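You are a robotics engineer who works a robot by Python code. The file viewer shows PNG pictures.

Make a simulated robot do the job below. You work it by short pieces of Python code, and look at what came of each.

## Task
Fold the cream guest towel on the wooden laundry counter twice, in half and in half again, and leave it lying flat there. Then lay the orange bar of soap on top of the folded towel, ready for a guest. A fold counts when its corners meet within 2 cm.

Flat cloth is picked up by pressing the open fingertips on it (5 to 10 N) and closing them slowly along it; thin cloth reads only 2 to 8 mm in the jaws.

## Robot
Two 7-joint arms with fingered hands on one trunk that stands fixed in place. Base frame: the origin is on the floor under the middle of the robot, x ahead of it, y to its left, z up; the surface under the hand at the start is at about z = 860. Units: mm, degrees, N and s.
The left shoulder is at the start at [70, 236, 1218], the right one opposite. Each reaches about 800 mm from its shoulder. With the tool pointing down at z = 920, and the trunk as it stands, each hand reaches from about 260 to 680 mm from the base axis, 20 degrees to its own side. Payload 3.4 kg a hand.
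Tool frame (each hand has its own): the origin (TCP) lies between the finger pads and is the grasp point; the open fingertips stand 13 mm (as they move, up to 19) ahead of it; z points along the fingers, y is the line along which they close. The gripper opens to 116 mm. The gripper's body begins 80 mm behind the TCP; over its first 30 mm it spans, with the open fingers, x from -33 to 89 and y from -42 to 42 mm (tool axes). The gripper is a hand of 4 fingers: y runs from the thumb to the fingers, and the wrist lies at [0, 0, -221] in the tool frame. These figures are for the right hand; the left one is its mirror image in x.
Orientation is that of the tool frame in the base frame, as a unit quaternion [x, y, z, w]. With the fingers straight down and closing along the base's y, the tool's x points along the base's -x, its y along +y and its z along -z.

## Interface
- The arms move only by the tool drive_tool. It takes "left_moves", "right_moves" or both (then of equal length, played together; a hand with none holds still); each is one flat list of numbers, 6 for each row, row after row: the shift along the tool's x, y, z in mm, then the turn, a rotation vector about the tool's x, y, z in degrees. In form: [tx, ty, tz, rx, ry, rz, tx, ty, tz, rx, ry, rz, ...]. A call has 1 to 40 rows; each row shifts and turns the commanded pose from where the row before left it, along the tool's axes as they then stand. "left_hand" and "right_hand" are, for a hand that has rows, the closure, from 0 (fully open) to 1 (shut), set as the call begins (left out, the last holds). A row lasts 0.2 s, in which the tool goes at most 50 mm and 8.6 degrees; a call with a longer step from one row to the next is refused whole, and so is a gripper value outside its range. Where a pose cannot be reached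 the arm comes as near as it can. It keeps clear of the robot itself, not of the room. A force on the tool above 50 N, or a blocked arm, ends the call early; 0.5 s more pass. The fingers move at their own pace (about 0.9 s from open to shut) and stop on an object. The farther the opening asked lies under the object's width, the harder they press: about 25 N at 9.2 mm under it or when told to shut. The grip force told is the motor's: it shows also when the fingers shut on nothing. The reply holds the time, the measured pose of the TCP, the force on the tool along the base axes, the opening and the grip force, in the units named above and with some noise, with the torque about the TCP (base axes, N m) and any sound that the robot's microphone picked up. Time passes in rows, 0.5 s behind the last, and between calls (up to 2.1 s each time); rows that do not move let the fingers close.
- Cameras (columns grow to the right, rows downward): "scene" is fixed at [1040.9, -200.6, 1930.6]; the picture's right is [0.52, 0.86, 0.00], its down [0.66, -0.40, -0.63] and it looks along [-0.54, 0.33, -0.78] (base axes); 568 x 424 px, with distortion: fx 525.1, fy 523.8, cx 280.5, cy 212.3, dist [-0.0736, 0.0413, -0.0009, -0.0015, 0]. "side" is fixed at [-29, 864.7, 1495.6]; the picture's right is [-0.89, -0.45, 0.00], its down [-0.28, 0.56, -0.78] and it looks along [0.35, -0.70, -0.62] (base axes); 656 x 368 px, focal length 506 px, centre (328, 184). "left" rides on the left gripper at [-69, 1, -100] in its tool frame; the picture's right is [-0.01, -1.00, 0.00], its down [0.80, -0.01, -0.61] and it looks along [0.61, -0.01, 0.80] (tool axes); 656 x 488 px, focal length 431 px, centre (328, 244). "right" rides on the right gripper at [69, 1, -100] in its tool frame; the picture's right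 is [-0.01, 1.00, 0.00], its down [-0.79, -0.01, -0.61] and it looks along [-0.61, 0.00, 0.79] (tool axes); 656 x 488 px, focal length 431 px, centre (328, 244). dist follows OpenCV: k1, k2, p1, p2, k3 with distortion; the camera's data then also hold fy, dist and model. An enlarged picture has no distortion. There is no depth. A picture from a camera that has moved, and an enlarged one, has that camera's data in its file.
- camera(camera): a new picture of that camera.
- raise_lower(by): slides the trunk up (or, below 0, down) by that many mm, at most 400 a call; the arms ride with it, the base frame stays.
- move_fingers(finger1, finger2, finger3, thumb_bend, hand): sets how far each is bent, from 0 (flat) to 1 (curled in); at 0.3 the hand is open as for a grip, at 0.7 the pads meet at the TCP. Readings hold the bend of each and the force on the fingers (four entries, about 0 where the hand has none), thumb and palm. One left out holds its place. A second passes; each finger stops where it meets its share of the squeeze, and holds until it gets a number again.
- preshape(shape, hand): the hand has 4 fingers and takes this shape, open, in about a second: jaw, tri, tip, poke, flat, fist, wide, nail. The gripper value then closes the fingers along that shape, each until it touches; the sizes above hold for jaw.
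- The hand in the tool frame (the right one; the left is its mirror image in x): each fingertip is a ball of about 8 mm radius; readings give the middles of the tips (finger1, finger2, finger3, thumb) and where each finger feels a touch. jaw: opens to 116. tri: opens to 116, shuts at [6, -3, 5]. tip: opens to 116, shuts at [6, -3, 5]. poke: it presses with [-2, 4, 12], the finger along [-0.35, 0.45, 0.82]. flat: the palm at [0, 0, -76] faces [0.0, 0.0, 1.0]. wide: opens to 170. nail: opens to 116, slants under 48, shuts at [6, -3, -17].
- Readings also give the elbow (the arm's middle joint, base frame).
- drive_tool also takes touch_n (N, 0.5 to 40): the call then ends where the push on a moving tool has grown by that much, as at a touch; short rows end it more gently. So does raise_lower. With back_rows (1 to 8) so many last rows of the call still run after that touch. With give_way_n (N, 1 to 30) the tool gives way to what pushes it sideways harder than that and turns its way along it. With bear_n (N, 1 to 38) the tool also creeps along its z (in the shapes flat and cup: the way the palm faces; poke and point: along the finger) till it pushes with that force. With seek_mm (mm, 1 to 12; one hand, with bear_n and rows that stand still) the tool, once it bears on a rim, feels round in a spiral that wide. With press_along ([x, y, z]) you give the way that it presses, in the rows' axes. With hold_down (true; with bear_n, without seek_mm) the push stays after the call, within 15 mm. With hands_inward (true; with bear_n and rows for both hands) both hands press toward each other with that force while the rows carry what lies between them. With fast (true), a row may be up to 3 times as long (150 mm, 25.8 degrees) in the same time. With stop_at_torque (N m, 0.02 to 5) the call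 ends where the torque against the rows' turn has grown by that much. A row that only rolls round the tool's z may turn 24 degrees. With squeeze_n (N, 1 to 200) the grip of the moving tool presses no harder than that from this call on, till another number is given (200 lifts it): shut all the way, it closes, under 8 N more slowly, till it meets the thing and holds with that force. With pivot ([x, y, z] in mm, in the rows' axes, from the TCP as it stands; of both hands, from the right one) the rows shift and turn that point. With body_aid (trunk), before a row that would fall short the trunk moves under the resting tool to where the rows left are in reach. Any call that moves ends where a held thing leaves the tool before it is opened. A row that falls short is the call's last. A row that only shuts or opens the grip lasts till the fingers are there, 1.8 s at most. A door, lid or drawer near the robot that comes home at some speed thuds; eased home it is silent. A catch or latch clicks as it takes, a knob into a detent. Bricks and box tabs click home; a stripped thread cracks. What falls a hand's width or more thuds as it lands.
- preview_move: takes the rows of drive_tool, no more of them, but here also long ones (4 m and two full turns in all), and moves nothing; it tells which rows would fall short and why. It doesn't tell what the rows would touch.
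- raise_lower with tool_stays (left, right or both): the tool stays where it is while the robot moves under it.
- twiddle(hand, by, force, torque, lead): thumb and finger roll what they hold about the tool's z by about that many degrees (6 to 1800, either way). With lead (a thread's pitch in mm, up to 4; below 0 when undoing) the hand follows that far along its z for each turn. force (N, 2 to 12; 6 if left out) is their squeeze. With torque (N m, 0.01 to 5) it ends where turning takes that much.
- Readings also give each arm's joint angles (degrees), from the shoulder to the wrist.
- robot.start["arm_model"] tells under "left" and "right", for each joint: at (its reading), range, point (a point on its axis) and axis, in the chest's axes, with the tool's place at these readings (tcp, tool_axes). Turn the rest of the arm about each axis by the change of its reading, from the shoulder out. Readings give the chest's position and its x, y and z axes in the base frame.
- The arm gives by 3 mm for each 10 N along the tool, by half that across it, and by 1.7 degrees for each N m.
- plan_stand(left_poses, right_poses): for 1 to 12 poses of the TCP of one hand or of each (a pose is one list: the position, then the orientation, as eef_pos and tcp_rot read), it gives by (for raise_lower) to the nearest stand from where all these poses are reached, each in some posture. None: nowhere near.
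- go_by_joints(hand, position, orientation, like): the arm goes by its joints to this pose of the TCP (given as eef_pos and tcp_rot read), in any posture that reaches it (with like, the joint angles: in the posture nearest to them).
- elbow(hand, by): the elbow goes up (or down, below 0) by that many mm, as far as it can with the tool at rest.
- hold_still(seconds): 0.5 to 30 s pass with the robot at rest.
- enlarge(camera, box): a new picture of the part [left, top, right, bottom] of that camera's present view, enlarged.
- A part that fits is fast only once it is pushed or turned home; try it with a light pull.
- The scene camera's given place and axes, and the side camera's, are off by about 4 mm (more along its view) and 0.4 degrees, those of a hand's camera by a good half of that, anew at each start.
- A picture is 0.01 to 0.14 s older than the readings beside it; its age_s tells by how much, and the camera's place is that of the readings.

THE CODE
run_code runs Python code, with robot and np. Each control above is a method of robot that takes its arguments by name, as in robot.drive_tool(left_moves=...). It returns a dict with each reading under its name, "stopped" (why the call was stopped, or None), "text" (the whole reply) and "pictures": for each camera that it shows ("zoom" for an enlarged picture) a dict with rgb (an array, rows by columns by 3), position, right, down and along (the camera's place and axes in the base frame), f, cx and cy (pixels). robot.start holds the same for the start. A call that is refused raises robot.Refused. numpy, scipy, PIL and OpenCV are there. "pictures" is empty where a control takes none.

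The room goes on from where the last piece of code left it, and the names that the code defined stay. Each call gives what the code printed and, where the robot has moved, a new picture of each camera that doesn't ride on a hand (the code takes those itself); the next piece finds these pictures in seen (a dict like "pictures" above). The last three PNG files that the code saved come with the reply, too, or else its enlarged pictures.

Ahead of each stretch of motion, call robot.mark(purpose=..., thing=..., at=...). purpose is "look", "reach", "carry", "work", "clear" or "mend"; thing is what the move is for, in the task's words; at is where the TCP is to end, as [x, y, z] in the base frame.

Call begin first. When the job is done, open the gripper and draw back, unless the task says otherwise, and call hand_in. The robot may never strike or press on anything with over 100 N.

Request:
begin()

```text
The code runs in /workdir/runs/start0.
time_s: 0.0
left_eef_pos: [341.8, 455.3, 1082.0]
left_tcp_rot: [-0.001, 1.0, -0.001, 0.0]
left_contact_force: [-0.1, -0.2, -0.2]
left_torque: [-0.02, 0.0, 0.0]
left_gripper_width: 115.7
left_grip_force: 0.0
left_shape: jaw
left_bend: [0.3, 0.3, 0.3, 0.3]
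left_finger forces: [0.1, 0.0, 0.0, 0.0, 0.0, 0.0]
left_fingertips: [[-18.6, 65.9, 5.8], [18.8, 65.6, 4.8], [18.4, -65.5, 4.4], [-18.9, -66.0, 5.2]]
left_joint angles: [17.7, 129.5, -26.1, 115.7, -56.6, 72.0, -85.0]
left_elbow: [44.4, 456.8, 1381.4]
right_eef_pos: [466.8, 86.0, 1119.7]
right_tcp_rot: [0.0, 1.0, -0.001, -0.001]
right_contact_force: [0.2, -0.9, -1.0]
right_torque: [0.01, -0.02, -0.03]
right_gripper_width: 115.8
right_grip_force: 0.0
right_shape: jaw
right_bend: [0.3, 0.3, 0.3, 0.3]
right_finger forces: [0.1, 0.0, 0.0, 0.0, 0.0, 0.0]
right_fingertips: [[19.2, 66.2, 5.6], [-19.2, 66.1, 4.8], [-19.0, -65.4, 5.0], [18.6, -66.4, 4.8]]
right_joint angles: [101.6, -5.1, -81.5, 62.8, -83.0, 101.7, 159.5]
right_elbow: [332.6, -181.8, 1277.5]
trunk travel left (down, up): [-725.0, 215.0]
chest position: [3.0, 2.7, 1218.2]
chest axes: [[1.0, 0.0, -0.0022], [0.0, 1.0, -0.0019], [0.0022, 0.0019, 1.0]]
at 0 s; pictures: scene, side
```

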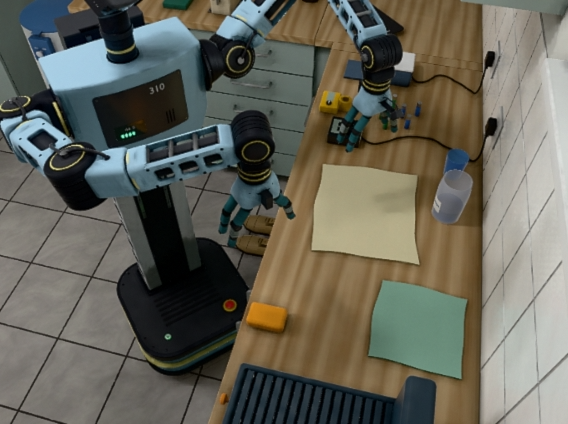

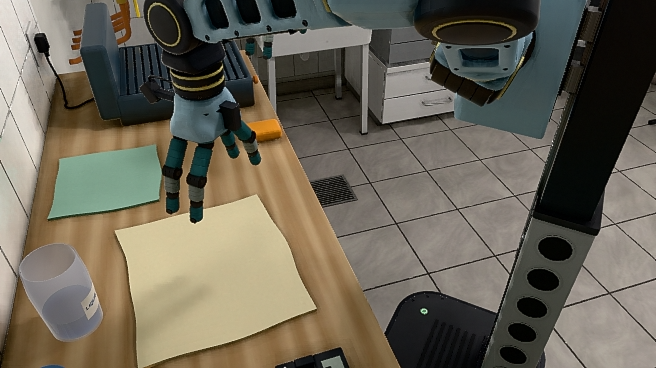

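```python
import numpy as np, cv2, json
from PIL import Image
print(robot.start.keys())
for k,v in robot.start['pictures'].items():
    print(k,{a:(b if a!='rgb' else b.shape) for a,b in v.items()})
print(robot.start['arm_model'])
z1=robot.enlarge(camera='scene',box=[290,140,450,280])
print(z1['text'])
print({a:(b if a!='rgb' else b.shape) for a,b in z1['pictures']['zoom'].items()})
z2=robot.enlarge(camera='side',box=[90,180,340,368])
z3=robot.enlarge(camera='scene',box=[230,285,310,345])
```

```text
dict_keys(['stopped', 'text', 'time_s', 'left_eef_pos', 'left_tcp_rot', 'left_contact_force', 'left_torque', 'left_gripper_width', 'left_grip_force', 'left_shape', 'left_bend', 'left_finger forces', 'left_fingertips', 'left_joint angles', 'left_elbow', 'right_eef_pos', 'right_tcp_rot', 'right_contact_force', 'right_torque', 'right_gripper_width', 'right_grip_force', 'right_shape', 'right_bend', 'right_finger forces', 'right_fingertips', 'right_joint angles', 'right_elbow', 'trunk travel left (down, up)', 'chest position', 'chest axes', 'pictures', 'arm_model'])
scene {'position': array([1040.9, -200.6, 1930.6]), 'right': array([0.515 , 0.8572, 0.    ]), 'down': array([ 0.6645, -0.3992, -0.6317]), 'along': array([-0.5415,  0.3253, -0.7752]), 'f': 525.1, 'cx': 280.5, 'cy': 212.3, 'fy': 523.8, 'dist': array([-0.0736,  0.0413, -0.0009, -0.0015,  0.    ]), 'model': 'radial', 'age_s': 0.047, 'rgb': (424, 568, 3)}
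right {'position': array([ 398.2,   89.2, 1219.4]), 'right': array([7.5e-03, 1.0e+00, 8.0e-04]), 'down': array([ 0.7951, -0.0065,  0.6064]), 'along': array([ 0.6064, -0.0039, -0.7952]), 'f': 430.9, 'cx': 328.0, 'cy': 244.0, 'age_s': 0.034, 'rgb': (488, 656, 3)}
left {'position': array([ 408.7,  456.2, 1180.9]), 'right': array([ 0.0092, -1.    ,  0.0011]), 'down': array([-0.7939, -0.0067,  0.608 ]), 'along': array([-0.608 , -0.0065, -0.7939]), 'f': 430.9, 'cx': 328.0, 'cy': 244.0, 'age_s': 0.052, 'rgb': (488, 656, 3)}
side {'position': array([ -29. ,  864.7, 1495.6]), 'right': array([-0.8934, -0.4493,  0.    ]), 'down': array([-0.2799,  0.5564, -0.7824]), 'along': array([ 0.3515, -0.6989, -0.6228]), 'f': 505.5, 'cx': 328.0, 'cy': 184.0, 'age_s': 0.022, 'rgb': (368, 656, 3)}
{'left': {'at': [17.7, 129.53, -26.11, 115.69, -56.59, 71.97, -85.04], 'range': [[-66.0, 170.0], [-23.0, 147.0], [-147.0, 147.0], [2.0, 144.0], [-164.0, 164.0], [-115.0, 115.0], [-172.0, 172.0]], 'point': [[67.3, 166.9, 0.6], [67.3, 233.8, 0.7], [51.3, 297.0, 50.5], [41.5, 452.5, 165.4], [140.5, 468.0, 150.8], [336.2, 451.2, 87.5], [336.4, 451.3, 32.5]], 'axis': [[0.0, -1.0, -0.0019], [0.952, -0.0006, 0.3061], [0.1948, -0.7702, -0.6074], [-0.207, 0.573, -0.793], [-0.9484, 0.0814, 0.3064], [0.0865, 0.9962, 0.0029], [-0.0035, -0.0027, 1.0]], 'slides': [False, False, False, False, False, False, False], 'tcp': [337.0, 451.8, -133.9], 'tool_axes': [[-1.0, -0.0001, -0.0035], [-0.0001, 1.0, 0.0026], [0.0035, 0.0027, -1.0]]}, 'right': {'at': [101.59, -5.14, -81.53, 62.76, -82.99, 101.71, 159.47], 'range': [[-66.0, 170.0], [-23.0, 147.0], [-147.0, 147.0], [2.0, 144.0], [-164.0, 164.0], [-115.0, 115.0], [-172.0, 172.0]], 'point': [[67.3, -171.5, -0.1], [67.3, -238.4, -0.2], [147.3, -231.0, 16.4], [330.7, -185.7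, 58.8], [390.3, -107.4, 82.4], [461.0, 81.8, 125.0], [461.2, 81.9, 70.0]], 'axis': [[0.0, -1.0, -0.0019], [0.203, 0.0018, -0.9792], [0.9752, 0.0892, 0.2024], [-0.1879, -0.1485, 0.9709], [0.3426, 0.9165, 0.2065], [-0.9366, 0.3505, -0.0019], [0.003, 0.0028, -1.0]], 'slides': [False, False, False, False, False, False, False], 'tcp': [461.7, 82.4, -96.4], 'tool_axes': [[-1.0, -0.0003, -0.003], [-0.0003, 1.0, 0.0028], [0.003, 0.0028, -1.0]]}}
2.97 times; it has an f, cx and cy of its own
{'position': array([1040.9, -200.6, 1930.6]), 'right': array([0.515 , 0.8572, 0.    ]), 'down': array([ 0.6645, -0.3992, -0.6317]), 'along': array([-0.5415,  0.3253, -0.7752]), 'f': 1560.3, 'cx': 15.4, 'cy': 217.2, 'age_s': 0.047, 'rgb': (421, 568, 3)}
at 0 s; pictures: 002_zoom.png, 003_zoom.png, 004_zoom.png
```

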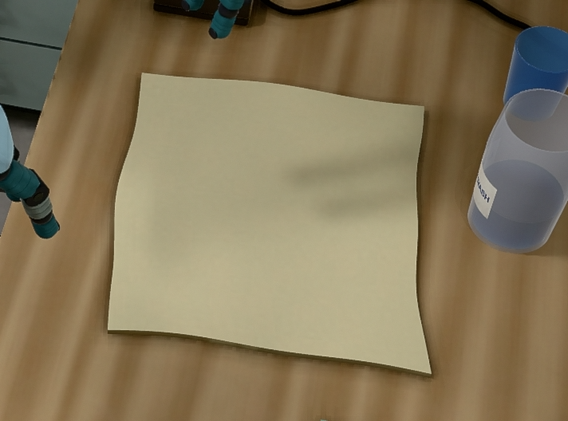

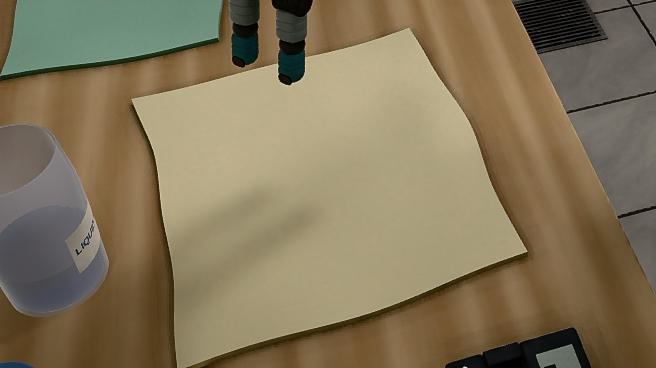

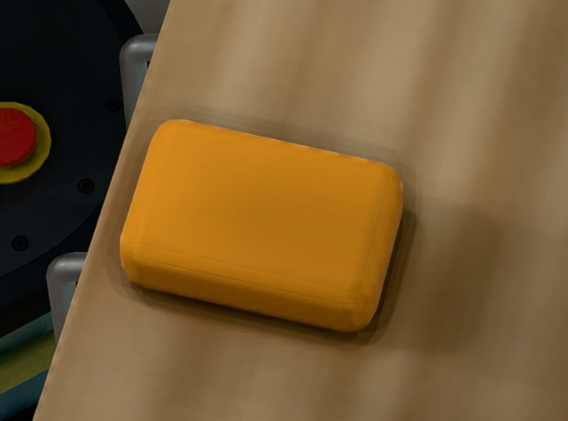

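```python
from scipy.spatial.transform import Rotation as R
def ray(p,u,v):
    if 'dist' in p:
        K=np.array([[p['f'],0,p['cx']],[0,p['fy'],p['cy']],[0,0,1]])
        x,y=cv2.undistortPoints(np.array([[[u,v]]],float),K,p['dist'])[0,0]
    else:
        x=(u-p['cx'])/p['f'];y=(v-p['cy'])/p['f']
    d=p['along']+x*p['right']+y*p['down']
    return np.array(p['position'],float),d/np.linalg.norm(d)
def onz(p,u,v,z):
    o,d=ray(p,u,v); return o+d*(z-o[2])/d[2]
def tri(obs):
    A=np.zeros((3,3));b=np.zeros(3)
    rs=[ray(*o) for o in obs]
    for o,d in rs:
        M=np.eye(3)-np.outer(d,d);A+=M;b+=M@o
    x=np.linalg.solve(A,b)
    return x,[float(np.linalg.norm(np.cross(x-o,d))) for o,d in rs]
def proj(p,X):
    X=np.atleast_2d(np.array(X,float))-p['position']
    x=X@p['right'];y=X@p['down'];z=X@p['along']
    x=x/z;y=y/z
    if 'dist' in p:
        k1,k2,p1,p2,k3=p['dist'];r2=x*x+y*y;f=1+k1*r2+k2*r2**2+k3*r2**3
        x,y=x*f+2*p1*x*y+p2*(r2+2*x*x),y*f+p1*(r2+2*y*y)+2*p2*x*y
    return np.stack([p['cx']+p['f']*x,p['cy']+p.get('fy',p['f'])*y],1)
np.set_printoptions(precision=1,suppress=True,linewidth=150)
Z1=z1['pictures']['zoom'];Z2=z2['pictures']['zoom'];Z3=z3['pictures']['zoom']
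cs={'A(front-left)':((142,73),(527,252)),'B(back-left)':((424,106),(178,369)),'C(back-right)':((431,373),(132,99)),'D(front-right)':((108,329),(410,28))}
for k,(a,b) in cs.items():
    print(k,tri([(Z1,*a),(Z2,*b)]),onz(Z1,*a,864),onz(Z2,*b,864))
Image.fromarray(robot.start['pictures']['left']['rgb']).save('l.png')
Image.fromarray(robot.start['pictures']['right']['rgb']).save('r.png')
def topview(p,z=862,x0=100,x1=1000,y0=-500,y1=800,s=1.0):
    xs=np.arange(x1,x0,-1/s);ys=np.arange(y1,y0,-1/s)
    X,Y=np.meshgrid(xs,ys,indexing='ij')
    P=np.stack([X.ravel(),Y.ravel(),np.full(X.size,z)],1)
    uv=proj(p,P).reshape(*X.shape,2).astype(np.float32)
    im=cv2.remap(p['rgb'],uv[...,0],uv[...,1],cv2.INTER_CUBIC)
    im=np.ascontiguousarray(im)
    for x in range(int(np.ceil(x0/100))*100,int(x1),100):
        r=int((x1-x)*s);cv2.line(im,(0,r),(12,r),(255,0,0),1);cv2.putText(im,str(x),(14,r+4),0,0.4,(255,0,0),1)
        for y in range(int(np.ceil(y0/100))*100,int(y1),100):
            c=int((y1-y)*s);cv2.drawMarker(im,(c,r),(255,0,0),cv2.MARKER_CROSS,6,1)
    for y in range(int(np.ceil(y0/100))*100,int(y1),100):
        c=int((y1-y)*s);cv2.putText(im,str(y),(c-10,12),0,0.4,(255,0,0),1)
    return im
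Image.fromarray(topview(robot.start['pictures']['scene'])).save('top.png')
```

```text
A(front-left) (array([205.7, 440. , 865.5]), [1.6400916545286317, 1.6400916545287476]) [206.  441.8 864. ] [205.2 437.7 864. ]
B(back-left) (array([377.8, 639.8, 866.5]), [2.635907196441624, 2.635907196441601]) [377.7 644.  864. ] [377.4 637.1 864. ]
C(back-right) (array([610. , 450.4, 865.2]), [2.271261537752694, 2.271261537752637]) [610.9 453.1 864. ] [609.4 448.2 864. ]
D(front-right) (array([437.6, 249.7, 864.9]), [1.8240780070230809, 1.8240780070228826]) [438.6 251.2 864. ] [437.2 247.4 864. ]
at 0 s; pictures: l.png, r.png, top.png
```

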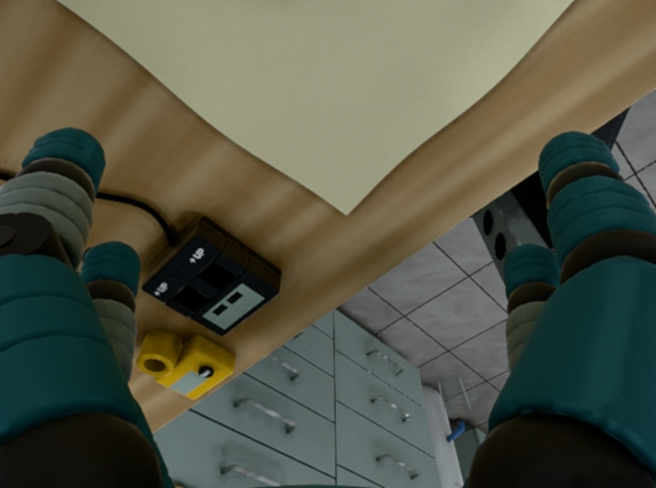

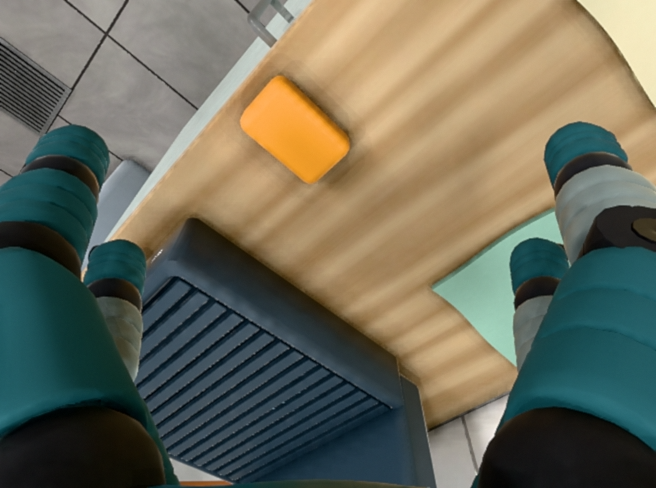

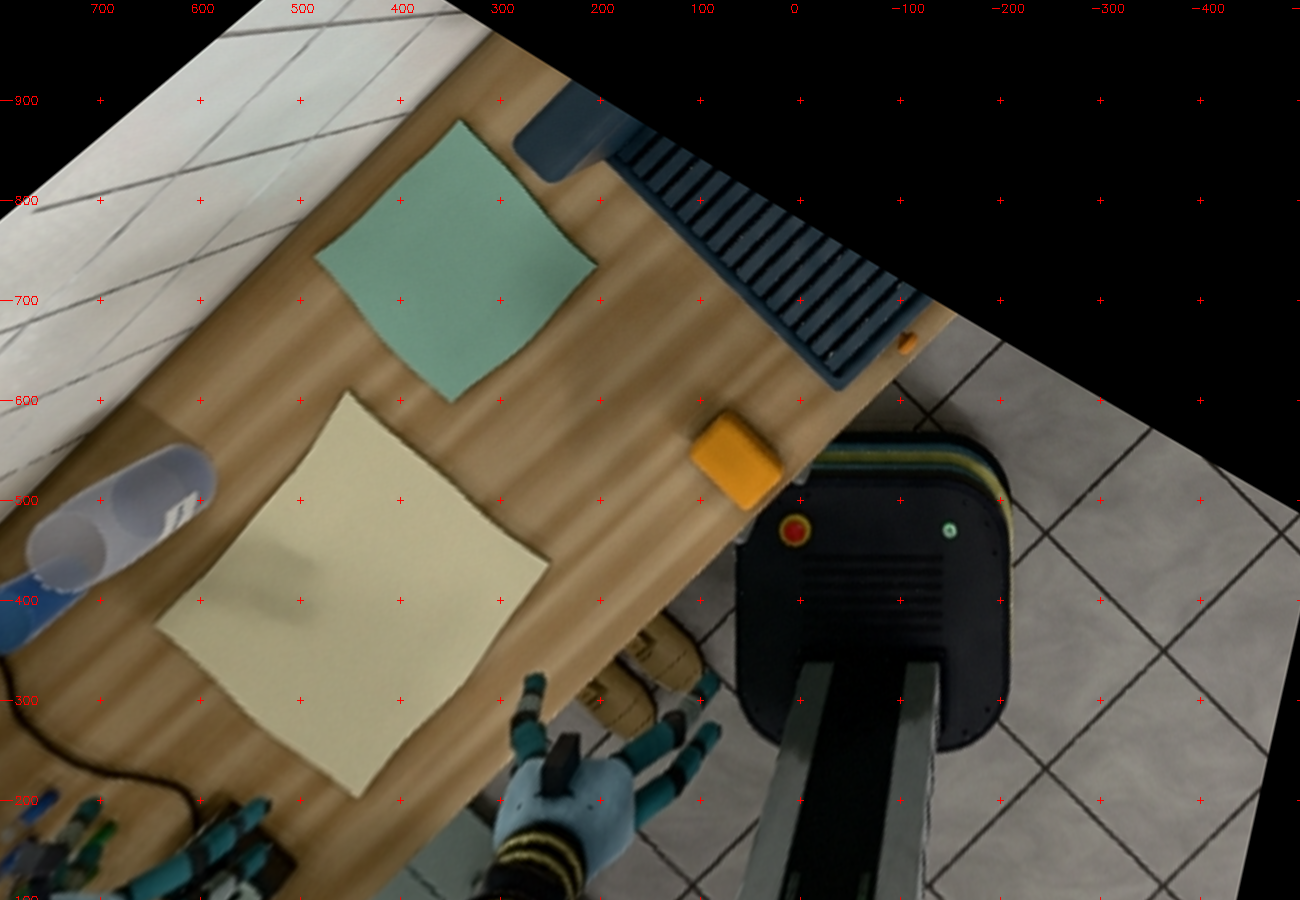

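```python
a=robot.enlarge(camera='left',box=[40,0,360,230])
b=robot.enlarge(camera='left',box=[300,0,620,230])
c=robot.enlarge(camera='side',box=[10,220,260,368])
ZA,ZB,ZC=[q['pictures']['zoom'] for q in (a,b,c)]
print(onz(robot.start['pictures']['left'],347,215,865))
```

```text
[199.  437.2 865. ]
at 0 s; pictures: 005_zoom.png, 006_zoom.png, 007_zoom.png
```

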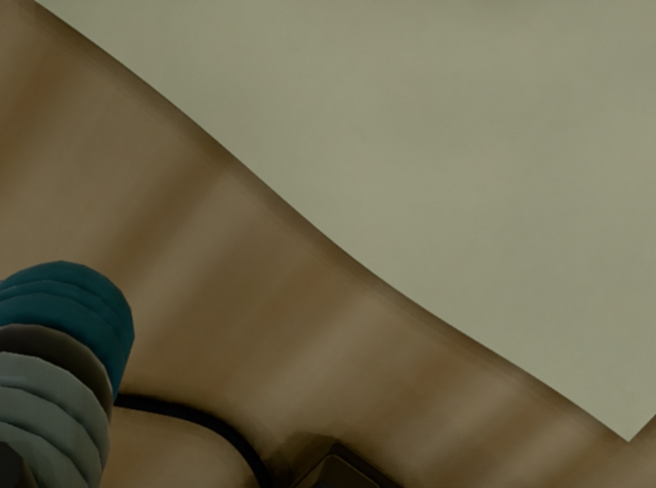

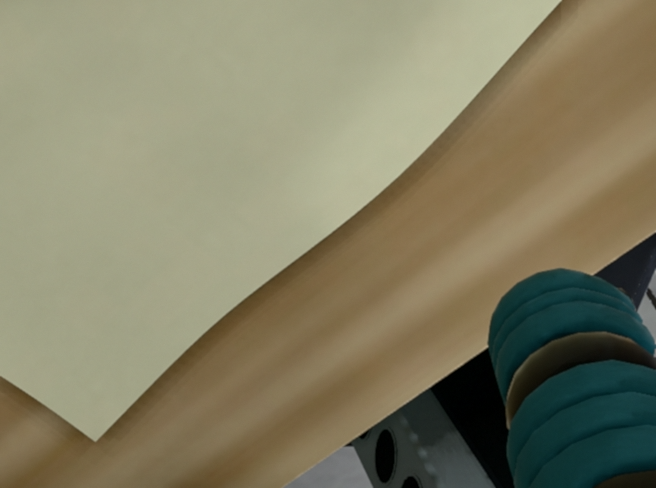

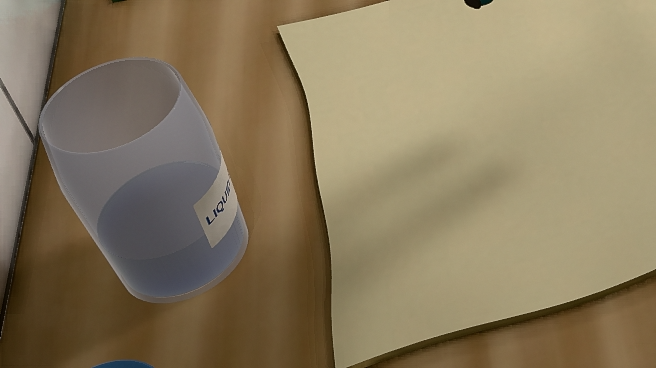

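```python
U=np.array([0.774,-0.633,0]);U/=np.linalg.norm(U);V=np.array([-U[1],U[0],0]);O=np.array([205.,439.,0])
def uv(P): P=np.array(P,float);return np.array([(P-O)@U,(P-O)@V,P[...,2]]).T
def W(u,v,z): return O+u*U+v*V+np.array([0,0,z])
def tview(p,z=865,u0=-120,u1=420,v0=-100,v1=420,s=1.6,grid=True):
    us=np.arange(u0,u1,1/s);vs=np.arange(v1,v0,-1/s)
    Vv,Uu=np.meshgrid(vs,us,indexing='ij')
    P=O+Uu.reshape(-1,1)*U+Vv.reshape(-1,1)*V+np.array([0,0,z])
    m=proj(p,P).reshape(*Uu.shape,2).astype(np.float32)
    im=np.ascontiguousarray(cv2.remap(p['rgb'],m[...,0],m[...,1],cv2.INTER_CUBIC))
    if grid:
        for a in range(int(np.ceil(u0/50))*50,int(u1),50):
            cv2.putText(im,str(a),(int((a-u0)*s)-10,12),0,0.4,(255,0,0),1)
            for b in range(int(np.ceil(v0/50))*50,int(v1),50):
                cv2.drawMarker(im,(int((a-u0)*s),int((v1-b)*s)),(255,0,0),cv2.MARKER_CROSS,6,1)
        for b in range(int(np.ceil(v0/50))*50,int(v1),50):
            cv2.putText(im,str(b),(0,int((v1-b)*s)+4),0,0.4,(255,0,0),1)
    return im
zs=robot.enlarge(camera='scene',box=[285,90,495,280])['pictures']['zoom']
S0=robot.start['pictures']
Image.fromarray(np.hstack([tview(zs),tview(S0['side'])])).save('t.png')
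print('A 3 cams',tri([(Z1,142,73),(Z2,527,252),(ZB,96,441)]))
print('A scene+left',tri([(Z1,142,73),(ZB,96,441)]),'side+left',tri([(Z2,527,252),(ZB,96,441)]))
# bottle
top=tri([(Z1,543,121),(ZC,112,106)]);print('bottle top',top,uv(top[0]))
for q in [(40,125),(182,82),(130,58),(90,153)]: print(uv(onz(ZC,*q,top[0][2])))
for q in [(248,240),(175,303),(130,290),(225,285)]: print('base',uv(onz(ZC,*q,862)))
for q in [(520,251),(470,215),(490,245),(550,240)]: print('base',uv(onz(Z1,*q,862)))
for k,(a_,b_) in cs.items(): print(k,uv(tri([(Z1,*a_),(Z2,*b_)])[0]))
```

```text
A 3 cams (array([204.4, 439.4, 867.3]), [3.6415436448119567, 0.6096396165406255, 3.7345700378296973])
A scene+left (array([206.9, 438.4, 870.8]), [3.5175036114685976, 3.5175036114685803]) side+left (array([202.7, 439.1, 868.9]), [1.8324849072283182, 1.832484907228381])
bottle top (array([518.2, 617.4, 988.5]), [0.5996411412624739, 0.5996411412623931]) [129.5 336.4 988.5]
[130.1 371.  988.5]
[132.9 300.2 988.5]
[164.8 326.  988.5]
[ 98.1 346.6 988.5]
base [120.9 299.9 862. ]
base [ 91.5 342.6 862. ]
base [111.7 366.3 862. ]
base [ 92.6 315.1 862. ]
base [164.6 347.6 862. ]
base [129.9 306.2 862. ]
base [161.7 322.1 862. ]
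base [148.5 374.2 862. ]
A(front-left) [ -0.1   1.2 865.5]
B(back-left) [  6.6 264.8 866.5]
C(back-right) [306.3 265.3 865.2]
D(front-right) [299.9   0.8 864.9]
at 0 s; pictures: t.png
```

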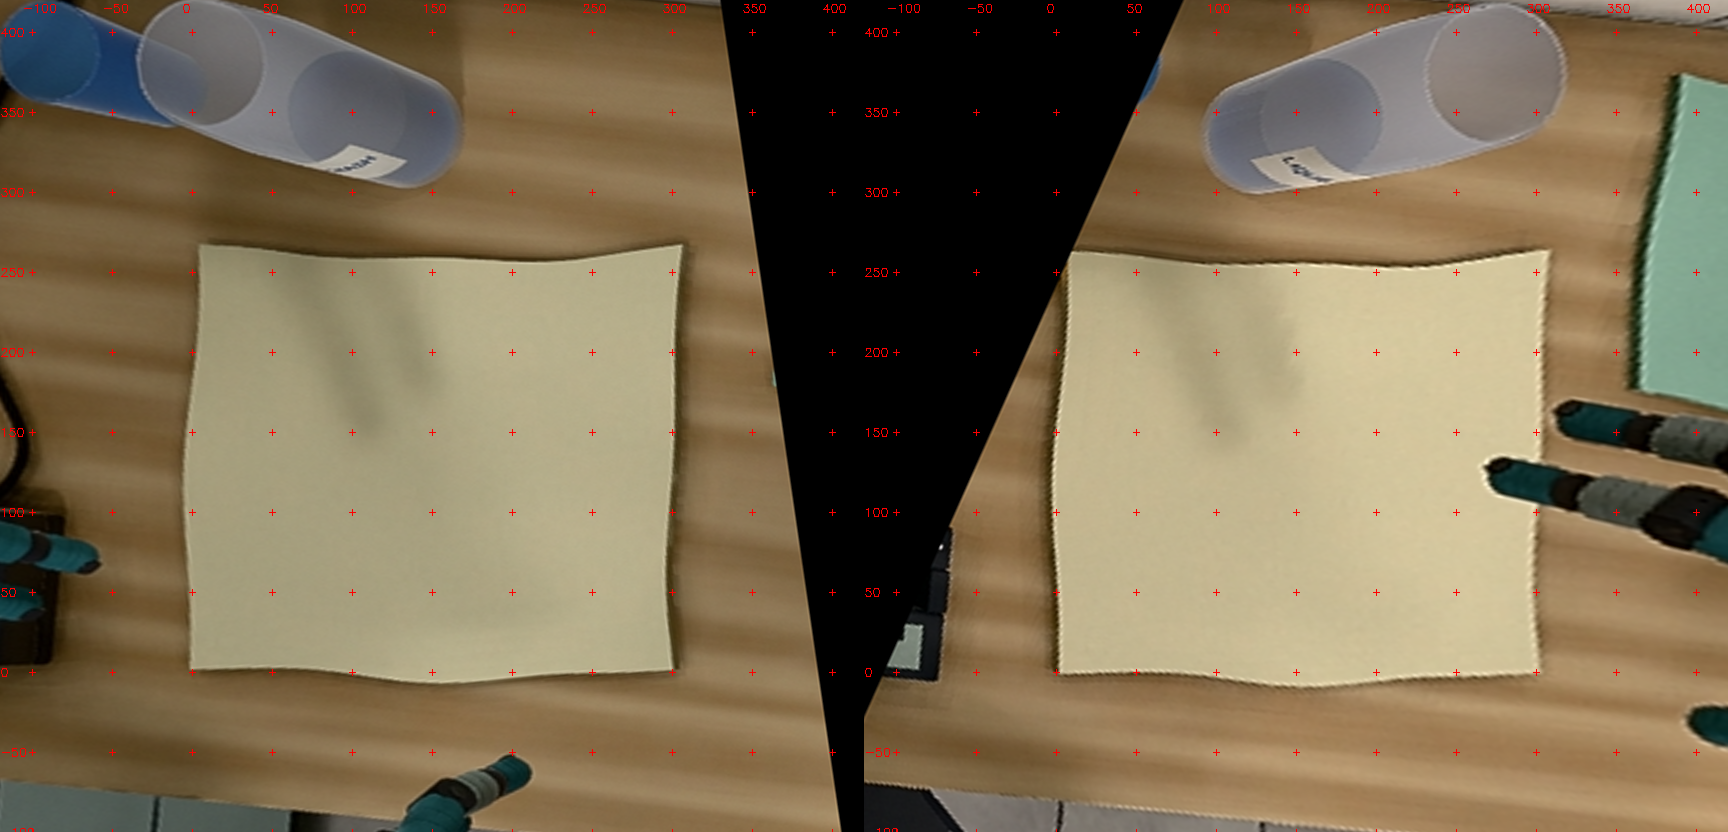

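```python
from scipy.spatial.transform import Slerp
from scipy.interpolate import PchipInterpolator
Zv=np.array([0,0,1.])
last=robot.start
def pose(h='left',r=None):
    r=r or last
    return np.array(r[h+'_eef_pos'],float),R.from_quat(r[h+'_tcp_rot'])
def ori(ydir,lean=None,deg=0):
    y=np.array(ydir,float);y/=np.linalg.norm(y);z=-Zv;x=np.cross(y,z)
    r=R.from_matrix(np.stack([x,y,z],1))
    if deg:  # wrist leans toward 'lean'
        ax=np.cross(Zv,lean);ax/=np.linalg.norm(ax);r=R.from_rotvec(ax*np.radians(deg))*r
    return r
def rows_of(p0,r0,poses):
    out=[]
    for p,r in poses:
        out+=list(r0.inv().apply(p-p0))+list(np.degrees((r0.inv()*r).as_rotvec()));p0,r0=p,r
    return [float(x) for x in out]
def path(p0,r0,wps,step=35,ang=7,ease=True,n=None):
    P=np.array([p0]+[w[0] for w in wps]);Rs=R.concatenate([r0]+[w[1] for w in wps])
    d=[max(np.linalg.norm(P[i+1]-P[i])/step,np.degrees((Rs[i].inv()*Rs[i+1]).magnitude())/ang,1e-3) for i in range(len(wps))]
    t=np.r_[0,np.cumsum(d)];f=PchipInterpolator(t,P);s=Slerp(t,Rs)
    N=n or int(np.ceil(t[-1]))+(2 if ease else 0)
    while True:
        w=np.ones(N)
        if ease and N>=4: w[[0,-1]]=0.35;w[[1,-2]]=0.75
        tt=np.minimum(np.cumsum(w)/w.sum()*t[-1],t[-1])
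        ps=[(f(x),s(x)) for x in tt]
        rr=np.array(rows_of(p0,r0,ps)).reshape(-1,6)
        if np.linalg.norm(rr[:,:3],axis=1).max()<49 and np.linalg.norm(rr[:,3:],axis=1).max()<8.5: return ps
        N+=1
def show(r,h='left'):
    p,q=pose(h,r)
    print('t',r['time_s'],'stopped',r['stopped'],'| uvz',uv(p),'xyz',p,'| zaxis(u,v,z)',np.round([q.as_matrix()[:,2]@U,q.as_matrix()[:,2]@V,q.as_matrix()[2,2]],3).tolist())
    print('  F',r[h+'_contact_force'],'T',r[h+'_torque'],'w',r[h+'_gripper_width'],'grip',r[h+'_grip_force'],'ff',r[h+'_finger forces'])
    print('  tips',r[h+'_fingertips'],'j',r[h+'_joint angles'],'elbow',r[h+'_elbow'])
p0,r0=pose()
Ra=ori(-U)
w1=[(W(280,132,900),Ra),(W(280,132,875),Ra),(W(240,132,950),Ra),(W(170,132,980),ori(-U,-U,10)),(W(100,132,950),ori(-U,-U,35)),(W(55,132,895),ori(-U,-U,55)),(W(0,132,950),ori(-U,-U,45))]
print(robot.preview_move(left_moves=rows_of(p0,r0,w1))['text'])
for yd in (V,-V):
    w2=w1+[(W(60,200,1000),ori(yd)),(W(95,240,875),ori(yd)),(W(95,130,965),ori(yd,-V,10)),(W(95,70,940),ori(yd,-V,35)),(W(95,35,900),ori(yd,-V,55))]
    print(robot.preview_move(left_moves=rows_of(p0,r0,w2))['text'])
Rb=ori(-U)
w3=[(W(20,132,900),Ra),(W(20,132,875),Ra),(W(130,132,980),ori(-U,U,10)),(W(200,132,950),ori(-U,U,25)),(W(245,132,895),ori(-U,U,40))]
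print(robot.preview_move(left_moves=rows_of(p0,r0,w3))['text'])
```

```text
every row is in reach
left fingertips at the last pose, as now bent (base frame): [[266.0, 583.0, 900.0], [242.0, 554.0, 900.0], [314.0, 494.0, 993.0], [338.0, 524.0, 993.0]]
left hand would fall short: row 11, 12 (row 11: joint 4 at its end (1 is at the shoulder); short by 11.0 mm and 4.0 degrees; the last pose is in reach with the trunk moved by 50.0 mm; with body_aid the robot looks for a place from which the rows are in reach)
left fingertips at the last pose, as now bent (base frame): [[341.0, 426.0, 951.0], [311.0, 450.0, 951.0], [263.0, 392.0, 843.0], [293.0, 368.0, 843.0]]
left hand would fall short: row 11, 12 (row 11: joint 4 at its end (1 is at the shoulder); short by 11.0 mm and 4.0 degrees; the last pose is in reach with the trunk moved by 50.0 mm; with body_aid the robot looks for a place from which the rows are in reach)
left fingertips at the last pose, as now bent (base frame): [[263.0, 392.0, 843.0], [293.0, 368.0, 843.0], [341.0, 426.0, 951.0], [311.0, 450.0, 951.0]]
every row is in reach
left fingertips at the last pose, as now bent (base frame): [[447.0, 434.0, 934.0], [423.0, 405.0, 933.0], [501.0, 341.0, 848.0], [526.0, 370.0, 849.0]]
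at 0 s; pictures: scene, side
```

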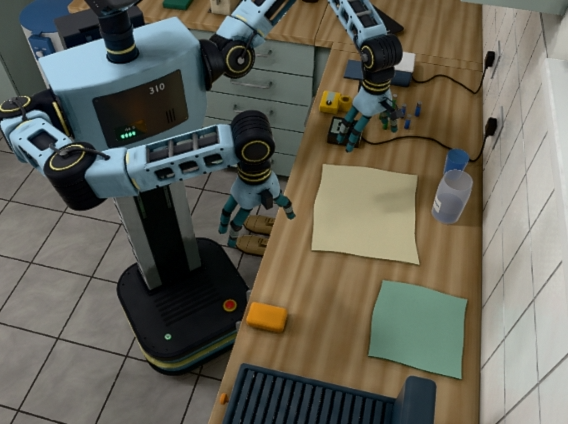

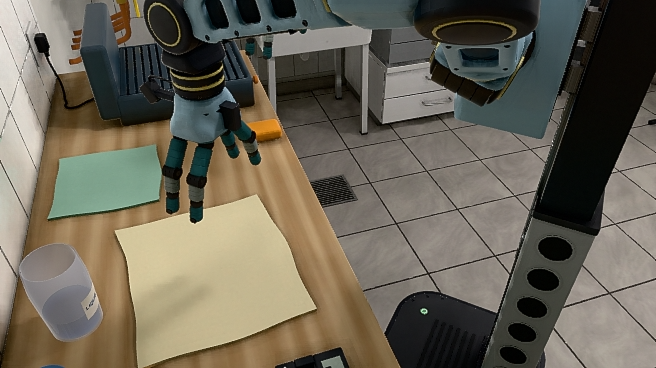

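```python
w3=[(W(20,132,900),Ra),(W(20,132,875),Ra),(W(120,132,980),ori(-U,U,10)),(W(190,132,950),ori(-U,U,35)),(W(235,132,895),ori(-U,U,55)),(W(290,132,950),ori(-U,U,45))]
print(robot.preview_move(left_moves=rows_of(p0,r0,w3))['text'])
for yd in (V,-V):
    w2=w3[:3]+[(W(210,200,1000),ori(yd)),(W(210,240,875),ori(yd)),(W(210,130,965),ori(yd,-V,10)),(W(210,70,940),ori(yd,-V,35)),(W(210,35,900),ori(yd,-V,55))]
    print(robot.preview_move(left_moves=rows_of(p0,r0,w2))['text'])
print(pose('right')[0],uv(pose('right')[0]))
```

```text
every row is in reach
left fingertips at the last pose, as now bent (base frame): [[485.0, 403.0, 993.0], [461.0, 374.0, 993.0], [533.0, 315.0, 899.0], [557.0, 344.0, 900.0]]
every row is in reach
left fingertips at the last pose, as now bent (base frame): [[430.0, 353.0, 951.0], [400.0, 377.0, 951.0], [352.0, 319.0, 843.0], [382.0, 295.0, 843.0]]
every row is in reach
left fingertips at the last pose, as now bent (base frame): [[352.0, 319.0, 843.0], [382.0, 295.0, 843.0], [430.0, 353.0, 951.0], [400.0, 377.0, 951.0]]
[ 466.8   86.  1119.7] [ 426.1 -107.5 1119.7]
at 0 s; pictures: scene, side
```

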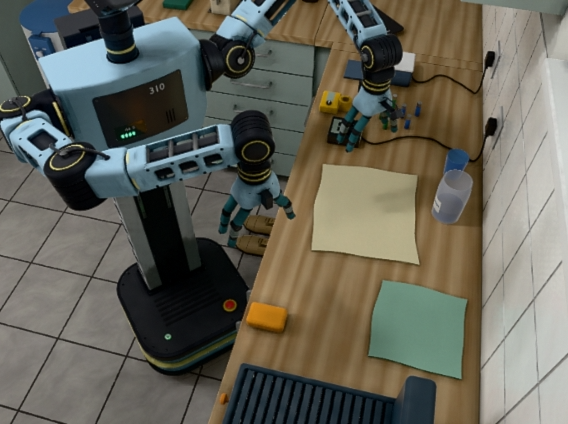

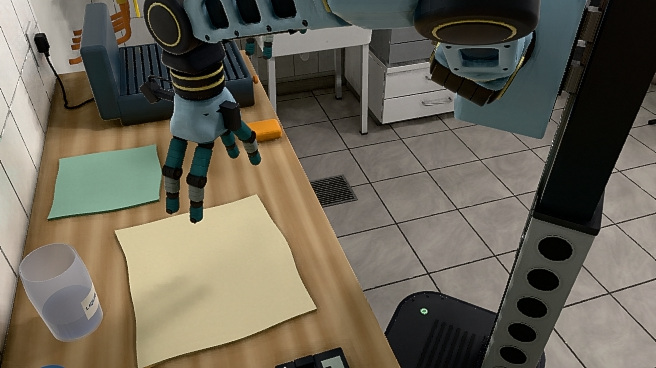

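```python
cmd={'left':pose('left'),'right':pose('right')}
def go(wps,hand=None,h='left',step=35,ang=7,ease=True,n=None,pad=0,**kw):
    global last
    p0,r0=cmd[h]
    ps=path(p0,r0,wps,step,ang,ease,n)
    ps+= [ps[-1]]*pad
    a={h+'_moves':rows_of(p0,r0,ps)}
    if hand is not None: a[h+'_hand']=hand
    last=robot.drive_tool(**a,**kw)
    cmd[h]=ps[-1] if not(last['stopped'] or 'bear_n' in kw or 'touch_n' in kw) else pose(h)
    show(last,h);return last
def cam(c,name=None):
    p=robot.camera(camera=c)['pictures'][c]
    if name: Image.fromarray(p['rgb']).save(name)
    return p
def zoom(c,box): return robot.enlarge(camera=c,box=[int(b) for b in box])['pictures']['zoom']
Rg=ori(-U,-U,3)
robot.mark(purpose='reach',thing='cream guest towel',at=W(19,131,880).tolist())
go([(W(30,115,975),ori(-U,-U,3)),(W(19,131,902),Rg)],hand=0.56)
L1=cam('left','l.png')
Image.fromarray(tview(L1,865,u0=-100,u1=200,v0=-30,v1=220,s=3)).save('t.png')
```

```text
t 3.7 stopped None | uvz [ 17.8 128.3 902.7] xyz [300.  527.1 902.7] | zaxis(u,v,z) [0.054, 0.001, -0.999]
  F [0.4, 0.8, -0.6] T [0.01, -0.01, 0.01] w 50.7 grip 0.1 ff [0.0, 0.0, 0.0, 0.1, 0.0, 0.1]
  tips [[-18.8, 33.4, 5.6], [19.4, 32.7, 5.1], [19.3, -33.9, 4.9], [-18.8, -33.0, 4.3]] j [5.5, 120.4, -49.9, 109.6, -63.2, 40.8, -48.0] elbow [73.2, 481.4, 1341.3]
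at 4 s; pictures: scene, side, l.png, t.png
```

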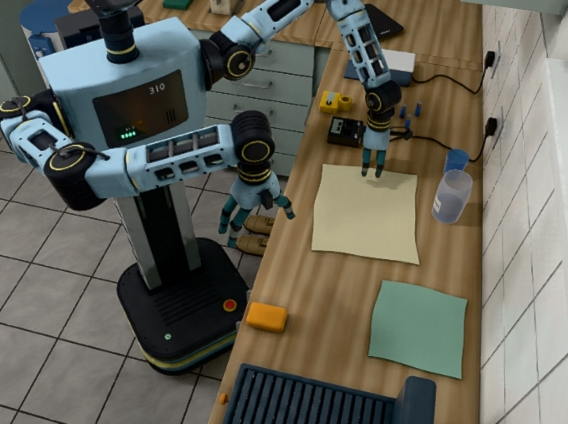

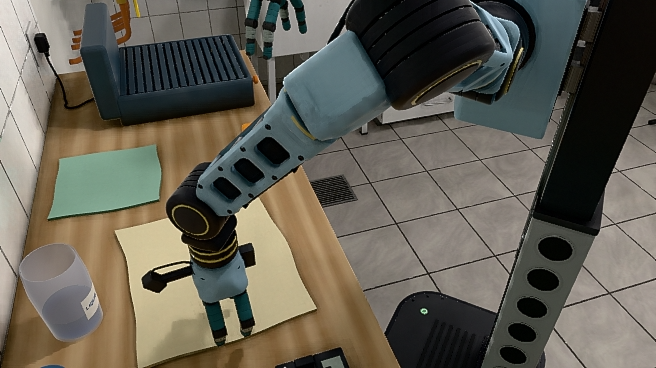

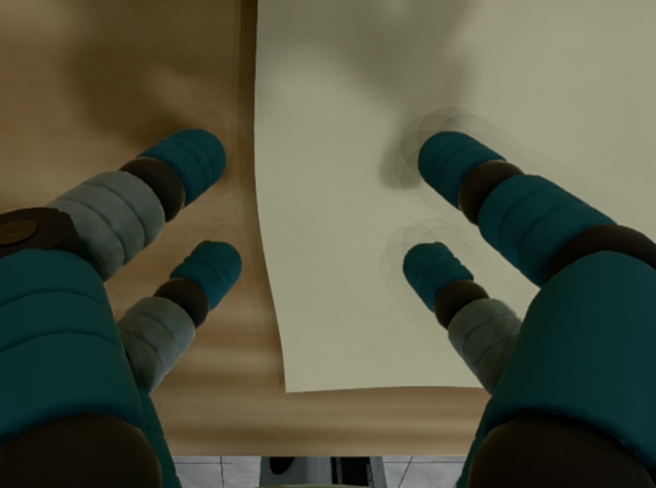

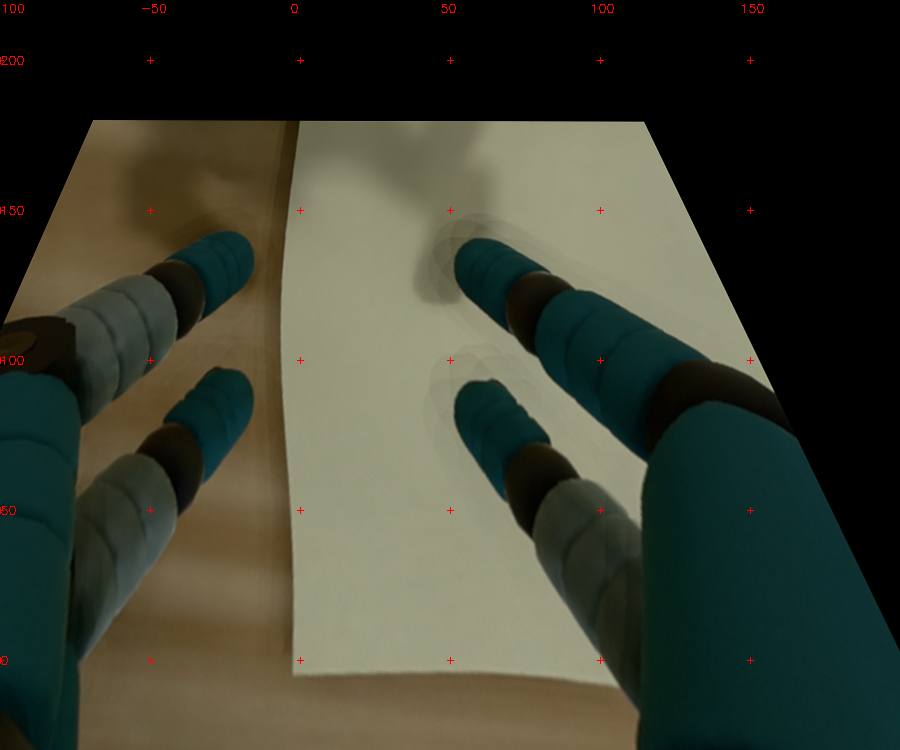

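```python
p,q=cmd['left']
go([(p+np.array([0,0,-32])-0.5*U,q)],step=6,ease=False,touch_n=4)
print(last['text'])
L2=cam('left','l.png')
```

```text
t 5.7 stopped stopped in row 6 (left hand): the force on the tool changed by as much as was asked; the commanded pose now lies on the row's line, as far along as the tool got | uvz [ 16.9 129.2 876.1] xyz [299.9 528.3 876.1] | zaxis(u,v,z) [0.056, -0.003, -0.998]
  F [0.8, -0.7, 1.2] T [-0.01, -0.02, -0.03] w 50.8 grip 0.0 ff [0.0, 0.2, 0.1, 0.1, 0.1, 0.0]
  tips [[-19.0, 34.5, 4.5], [18.3, 35.2, 5.2], [19.6, -32.4, 5.3], [-18.8, -33.0, 4.3]] j [2.4, 116.3, -49.2, 107.4, -66.4, 38.8, -46.6] elbow [81.9, 492.4, 1321.8]
time_s: 5.7
left_eef_pos: [299.9, 528.3, 876.1]
left_tcp_rot: [-0.426, 0.904, -0.026, 0.011]
left_contact_force: [0.8, -0.7, 1.2]
left_torque: [-0.01, -0.02, -0.03]
left_gripper_width: 50.8
left_grip_force: 0.0
left_shape: jaw
left_bend: [0.52, 0.52, 0.52, 0.52]
left_finger forces: [0.0, 0.2, 0.1, 0.1, 0.1, 0.0]
left_fingertips: [[-19.0, 34.5, 4.5], [18.3, 35.2, 5.2], [19.6, -32.4, 5.3], [-18.8, -33.0, 4.3]]
left_joint angles: [2.4, 116.3, -49.2, 107.4, -66.4, 38.8, -46.6]
left_elbow: [81.9, 492.4, 1321.8]
right_eef_pos: [466.4, 86.6, 1117.3]
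right_tcp_rot: [0.0, 1.0, -0.001, -0.002]
right_contact_force: [0.2, -0.1, 0.1]
right_torque: [-0.03, -0.04, -0.02]
right_gripper_width: 115.8
right_grip_force: 0.0
right_shape: jaw
right_bend: [0.3, 0.3, 0.3, 0.3]
right_finger forces: [0.0, 0.0, 0.0, 0.1, 0.0, 0.0]
right_fingertips: [[19.2, 66.2, 5.6], [-19.2, 66.1, 4.8], [-19.0, -65.4, 5.0], [18.6, -66.4, 4.8]]
right_joint angles: [101.6, -5.2, -81.6, 62.7, -83.0, 101.8, 159.4]
right_elbow: [332.5, -183.4, 1276.0]
left joints allow a turn about the tool's z of: [130.0, -290.0]
trunk travel left (down, up): [-725.0, 215.0]
chest position: [3.0, 2.9, 1217.8]
chest axes: [[1.0, 0.0, -0.0022], [0.0, 1.0, -0.002], [0.0022, 0.002, 1.0]]
stopped in row 6 (left hand): the force on the tool changed by as much as was asked; the commanded pose now lies on the row's line, as far along as the tool got
at 6 s; pictures: scene, side, l.png
```

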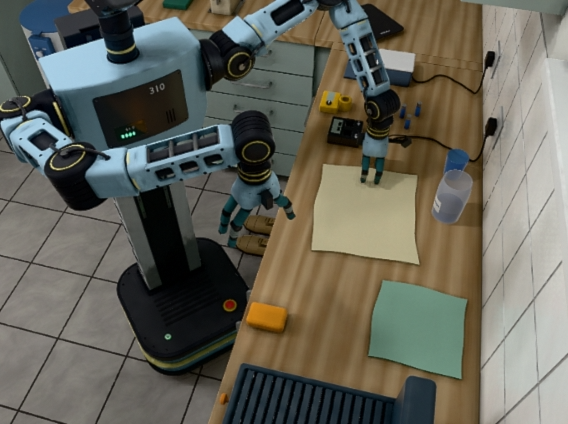

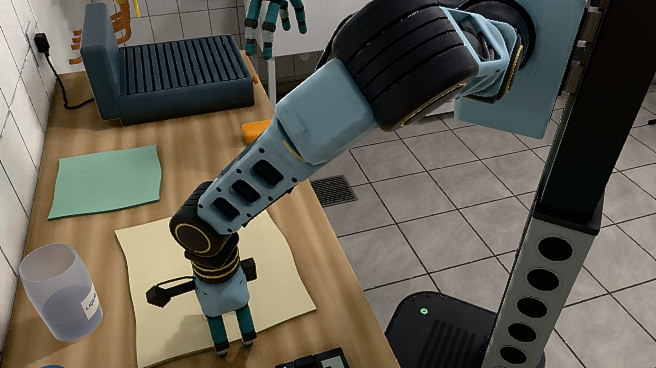

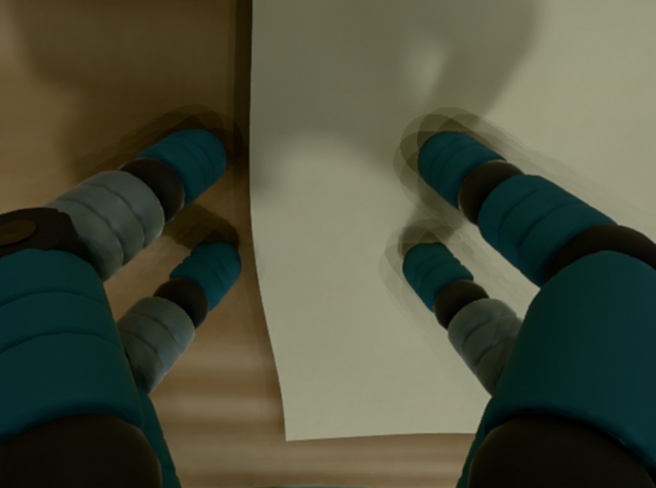

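```python
robot.mark(purpose='work',thing='cream guest towel',at=W(17,129,874).tolist())
def still(n,h='left',hand=None,**kw):
    global last
    a={h+'_moves':[0.]*6*n}
    if hand is not None:a[h+'_hand']=hand
    last=robot.drive_tool(**a,**kw);show(last,h)
    if 'bear_n' in kw: cmd[h]=pose(h)
    return last
still(3,bear_n=7)
still(6,hand=1.0,bear_n=7,squeeze_n=7)
print(last['text'][-400:])
L3=cam('left','l.png')
zz=zoom('scene',[310,130,440,227]);zz2=zoom('side',[130,256,330,368])
Image.fromarray(zz['rgb']).save('a.png');Image.fromarray(zz2['rgb']).save('b.png')
```

```text
t 7.0 stopped None | uvz [ 17.  129.1 875.9] xyz [299.9 528.2 875.9] | zaxis(u,v,z) [0.052, 0.002, -0.999]
  F [-2.5, -0.9, 7.4] T [-0.04, 0.03, 0.04] w 50.4 grip 0.0 ff [1.5, 1.9, 0.0, 0.1, 0.0, 0.1]
  tips [[-19.0, 34.5, 4.5], [18.3, 35.2, 5.2], [19.0, -34.1, 4.3], [-18.8, -33.0, 4.3]] j [2.0, 116.0, -48.7, 107.1, -66.7, 39.0, -46.3] elbow [87.3, 491.6, 1317.0]
t 8.9 stopped None | uvz [ 15.7 130.1 876.7] xyz [299.5 529.8 876.7] | zaxis(u,v,z) [0.053, 0.004, -0.999]
  F [-1.7, 2.7, 7.1] T [0.02, -0.08, 0.03] w 29.6 grip 0.1 ff [2.6, 0.1, 0.1, 0.1, 0.0, 0.0]
  tips [[-18.9, 21.3, 5.8], [19.0, 22.0, 5.2], [19.6, -29.0, 5.7], [-19.8, -24.6, 5.1]] j [2.2, 116.2, -48.9, 107.3, -66.7, 38.8, -46.2] elbow [83.4, 491.1, 1317.8]
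.6], [-19.2, 66.1, 4.8], [-19.0, -65.4, 5.0], [18.6, -66.4, 4.8]]
right_joint angles: [101.6, -5.2, -81.6, 62.6, -83.0, 101.8, 159.4]
right_elbow: [334.0, -183.3, 1276.9]
left joints allow a turn about the tool's z of: [130.0, -290.0]
trunk travel left (down, up): [-725.0, 215.0]
chest position: [1.5, 1.9, 1216.7]
chest axes: [[1.0, 0.0002, -0.0013], [-0.0002, 1.0, -0.0016], [0.0013, 0.0016, 1.0]]
at 9 s; pictures: scene, side, l.png, a.png, b.png
```

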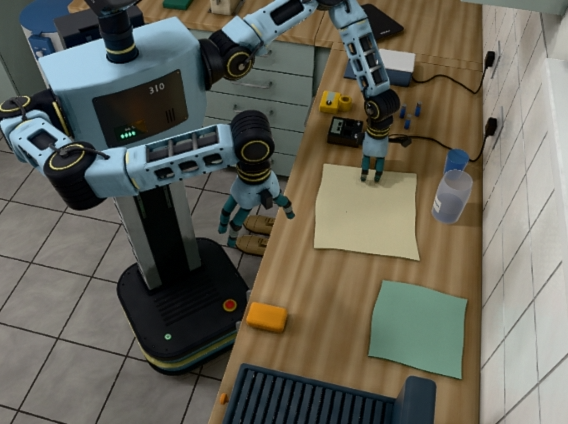

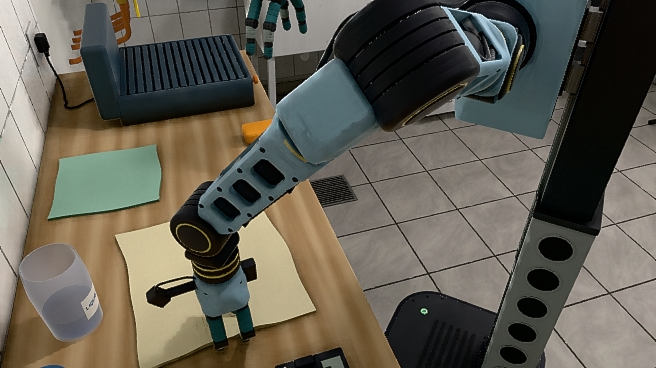

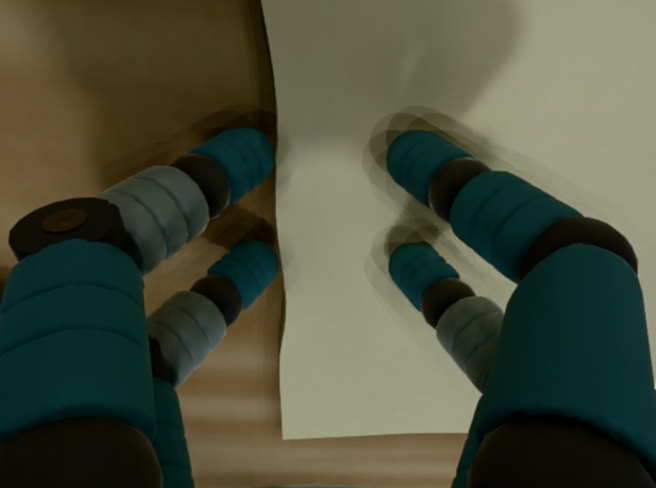

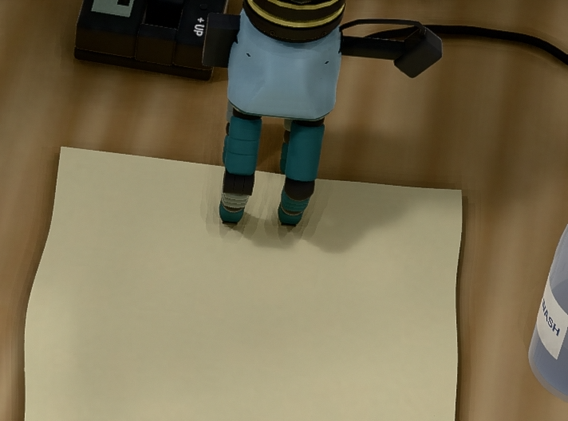

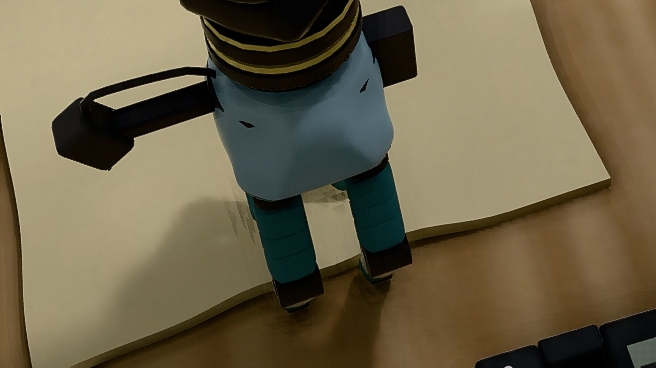

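```python
still(8,hand=1.0,bear_n=6,squeeze_n=7)
L3=cam('left','l.png')
zz=zoom('scene',[310,130,440,227]);zz2=zoom('side',[130,256,330,368])
Image.fromarray(zz['rgb']).save('a.png');Image.fromarray(zz2['rgb']).save('b.png')
```

```text
t 11.2 stopped None | uvz [ 18.  129.5 875.5] xyz [300.9 527.9 875.5] | zaxis(u,v,z) [0.056, 0.002, -0.998]
  F [-1.2, -0.5, 4.2] T [-0.01, -0.09, -0.01] w 16.2 grip 7.1 ff [0.0, 0.1, 0.0, 0.0, 0.0, 0.1]
  tips [[-19.4, 4.0, 3.1], [19.3, -6.9, -0.3], [18.8, -20.0, 2.9], [-18.1, -17.9, 2.6]] j [2.2, 116.1, -49.0, 107.3, -66.6, 38.7, -46.3] elbow [83.4, 491.1, 1317.8]
at 11 s; pictures: scene, side, l.png, a.png, b.png
```

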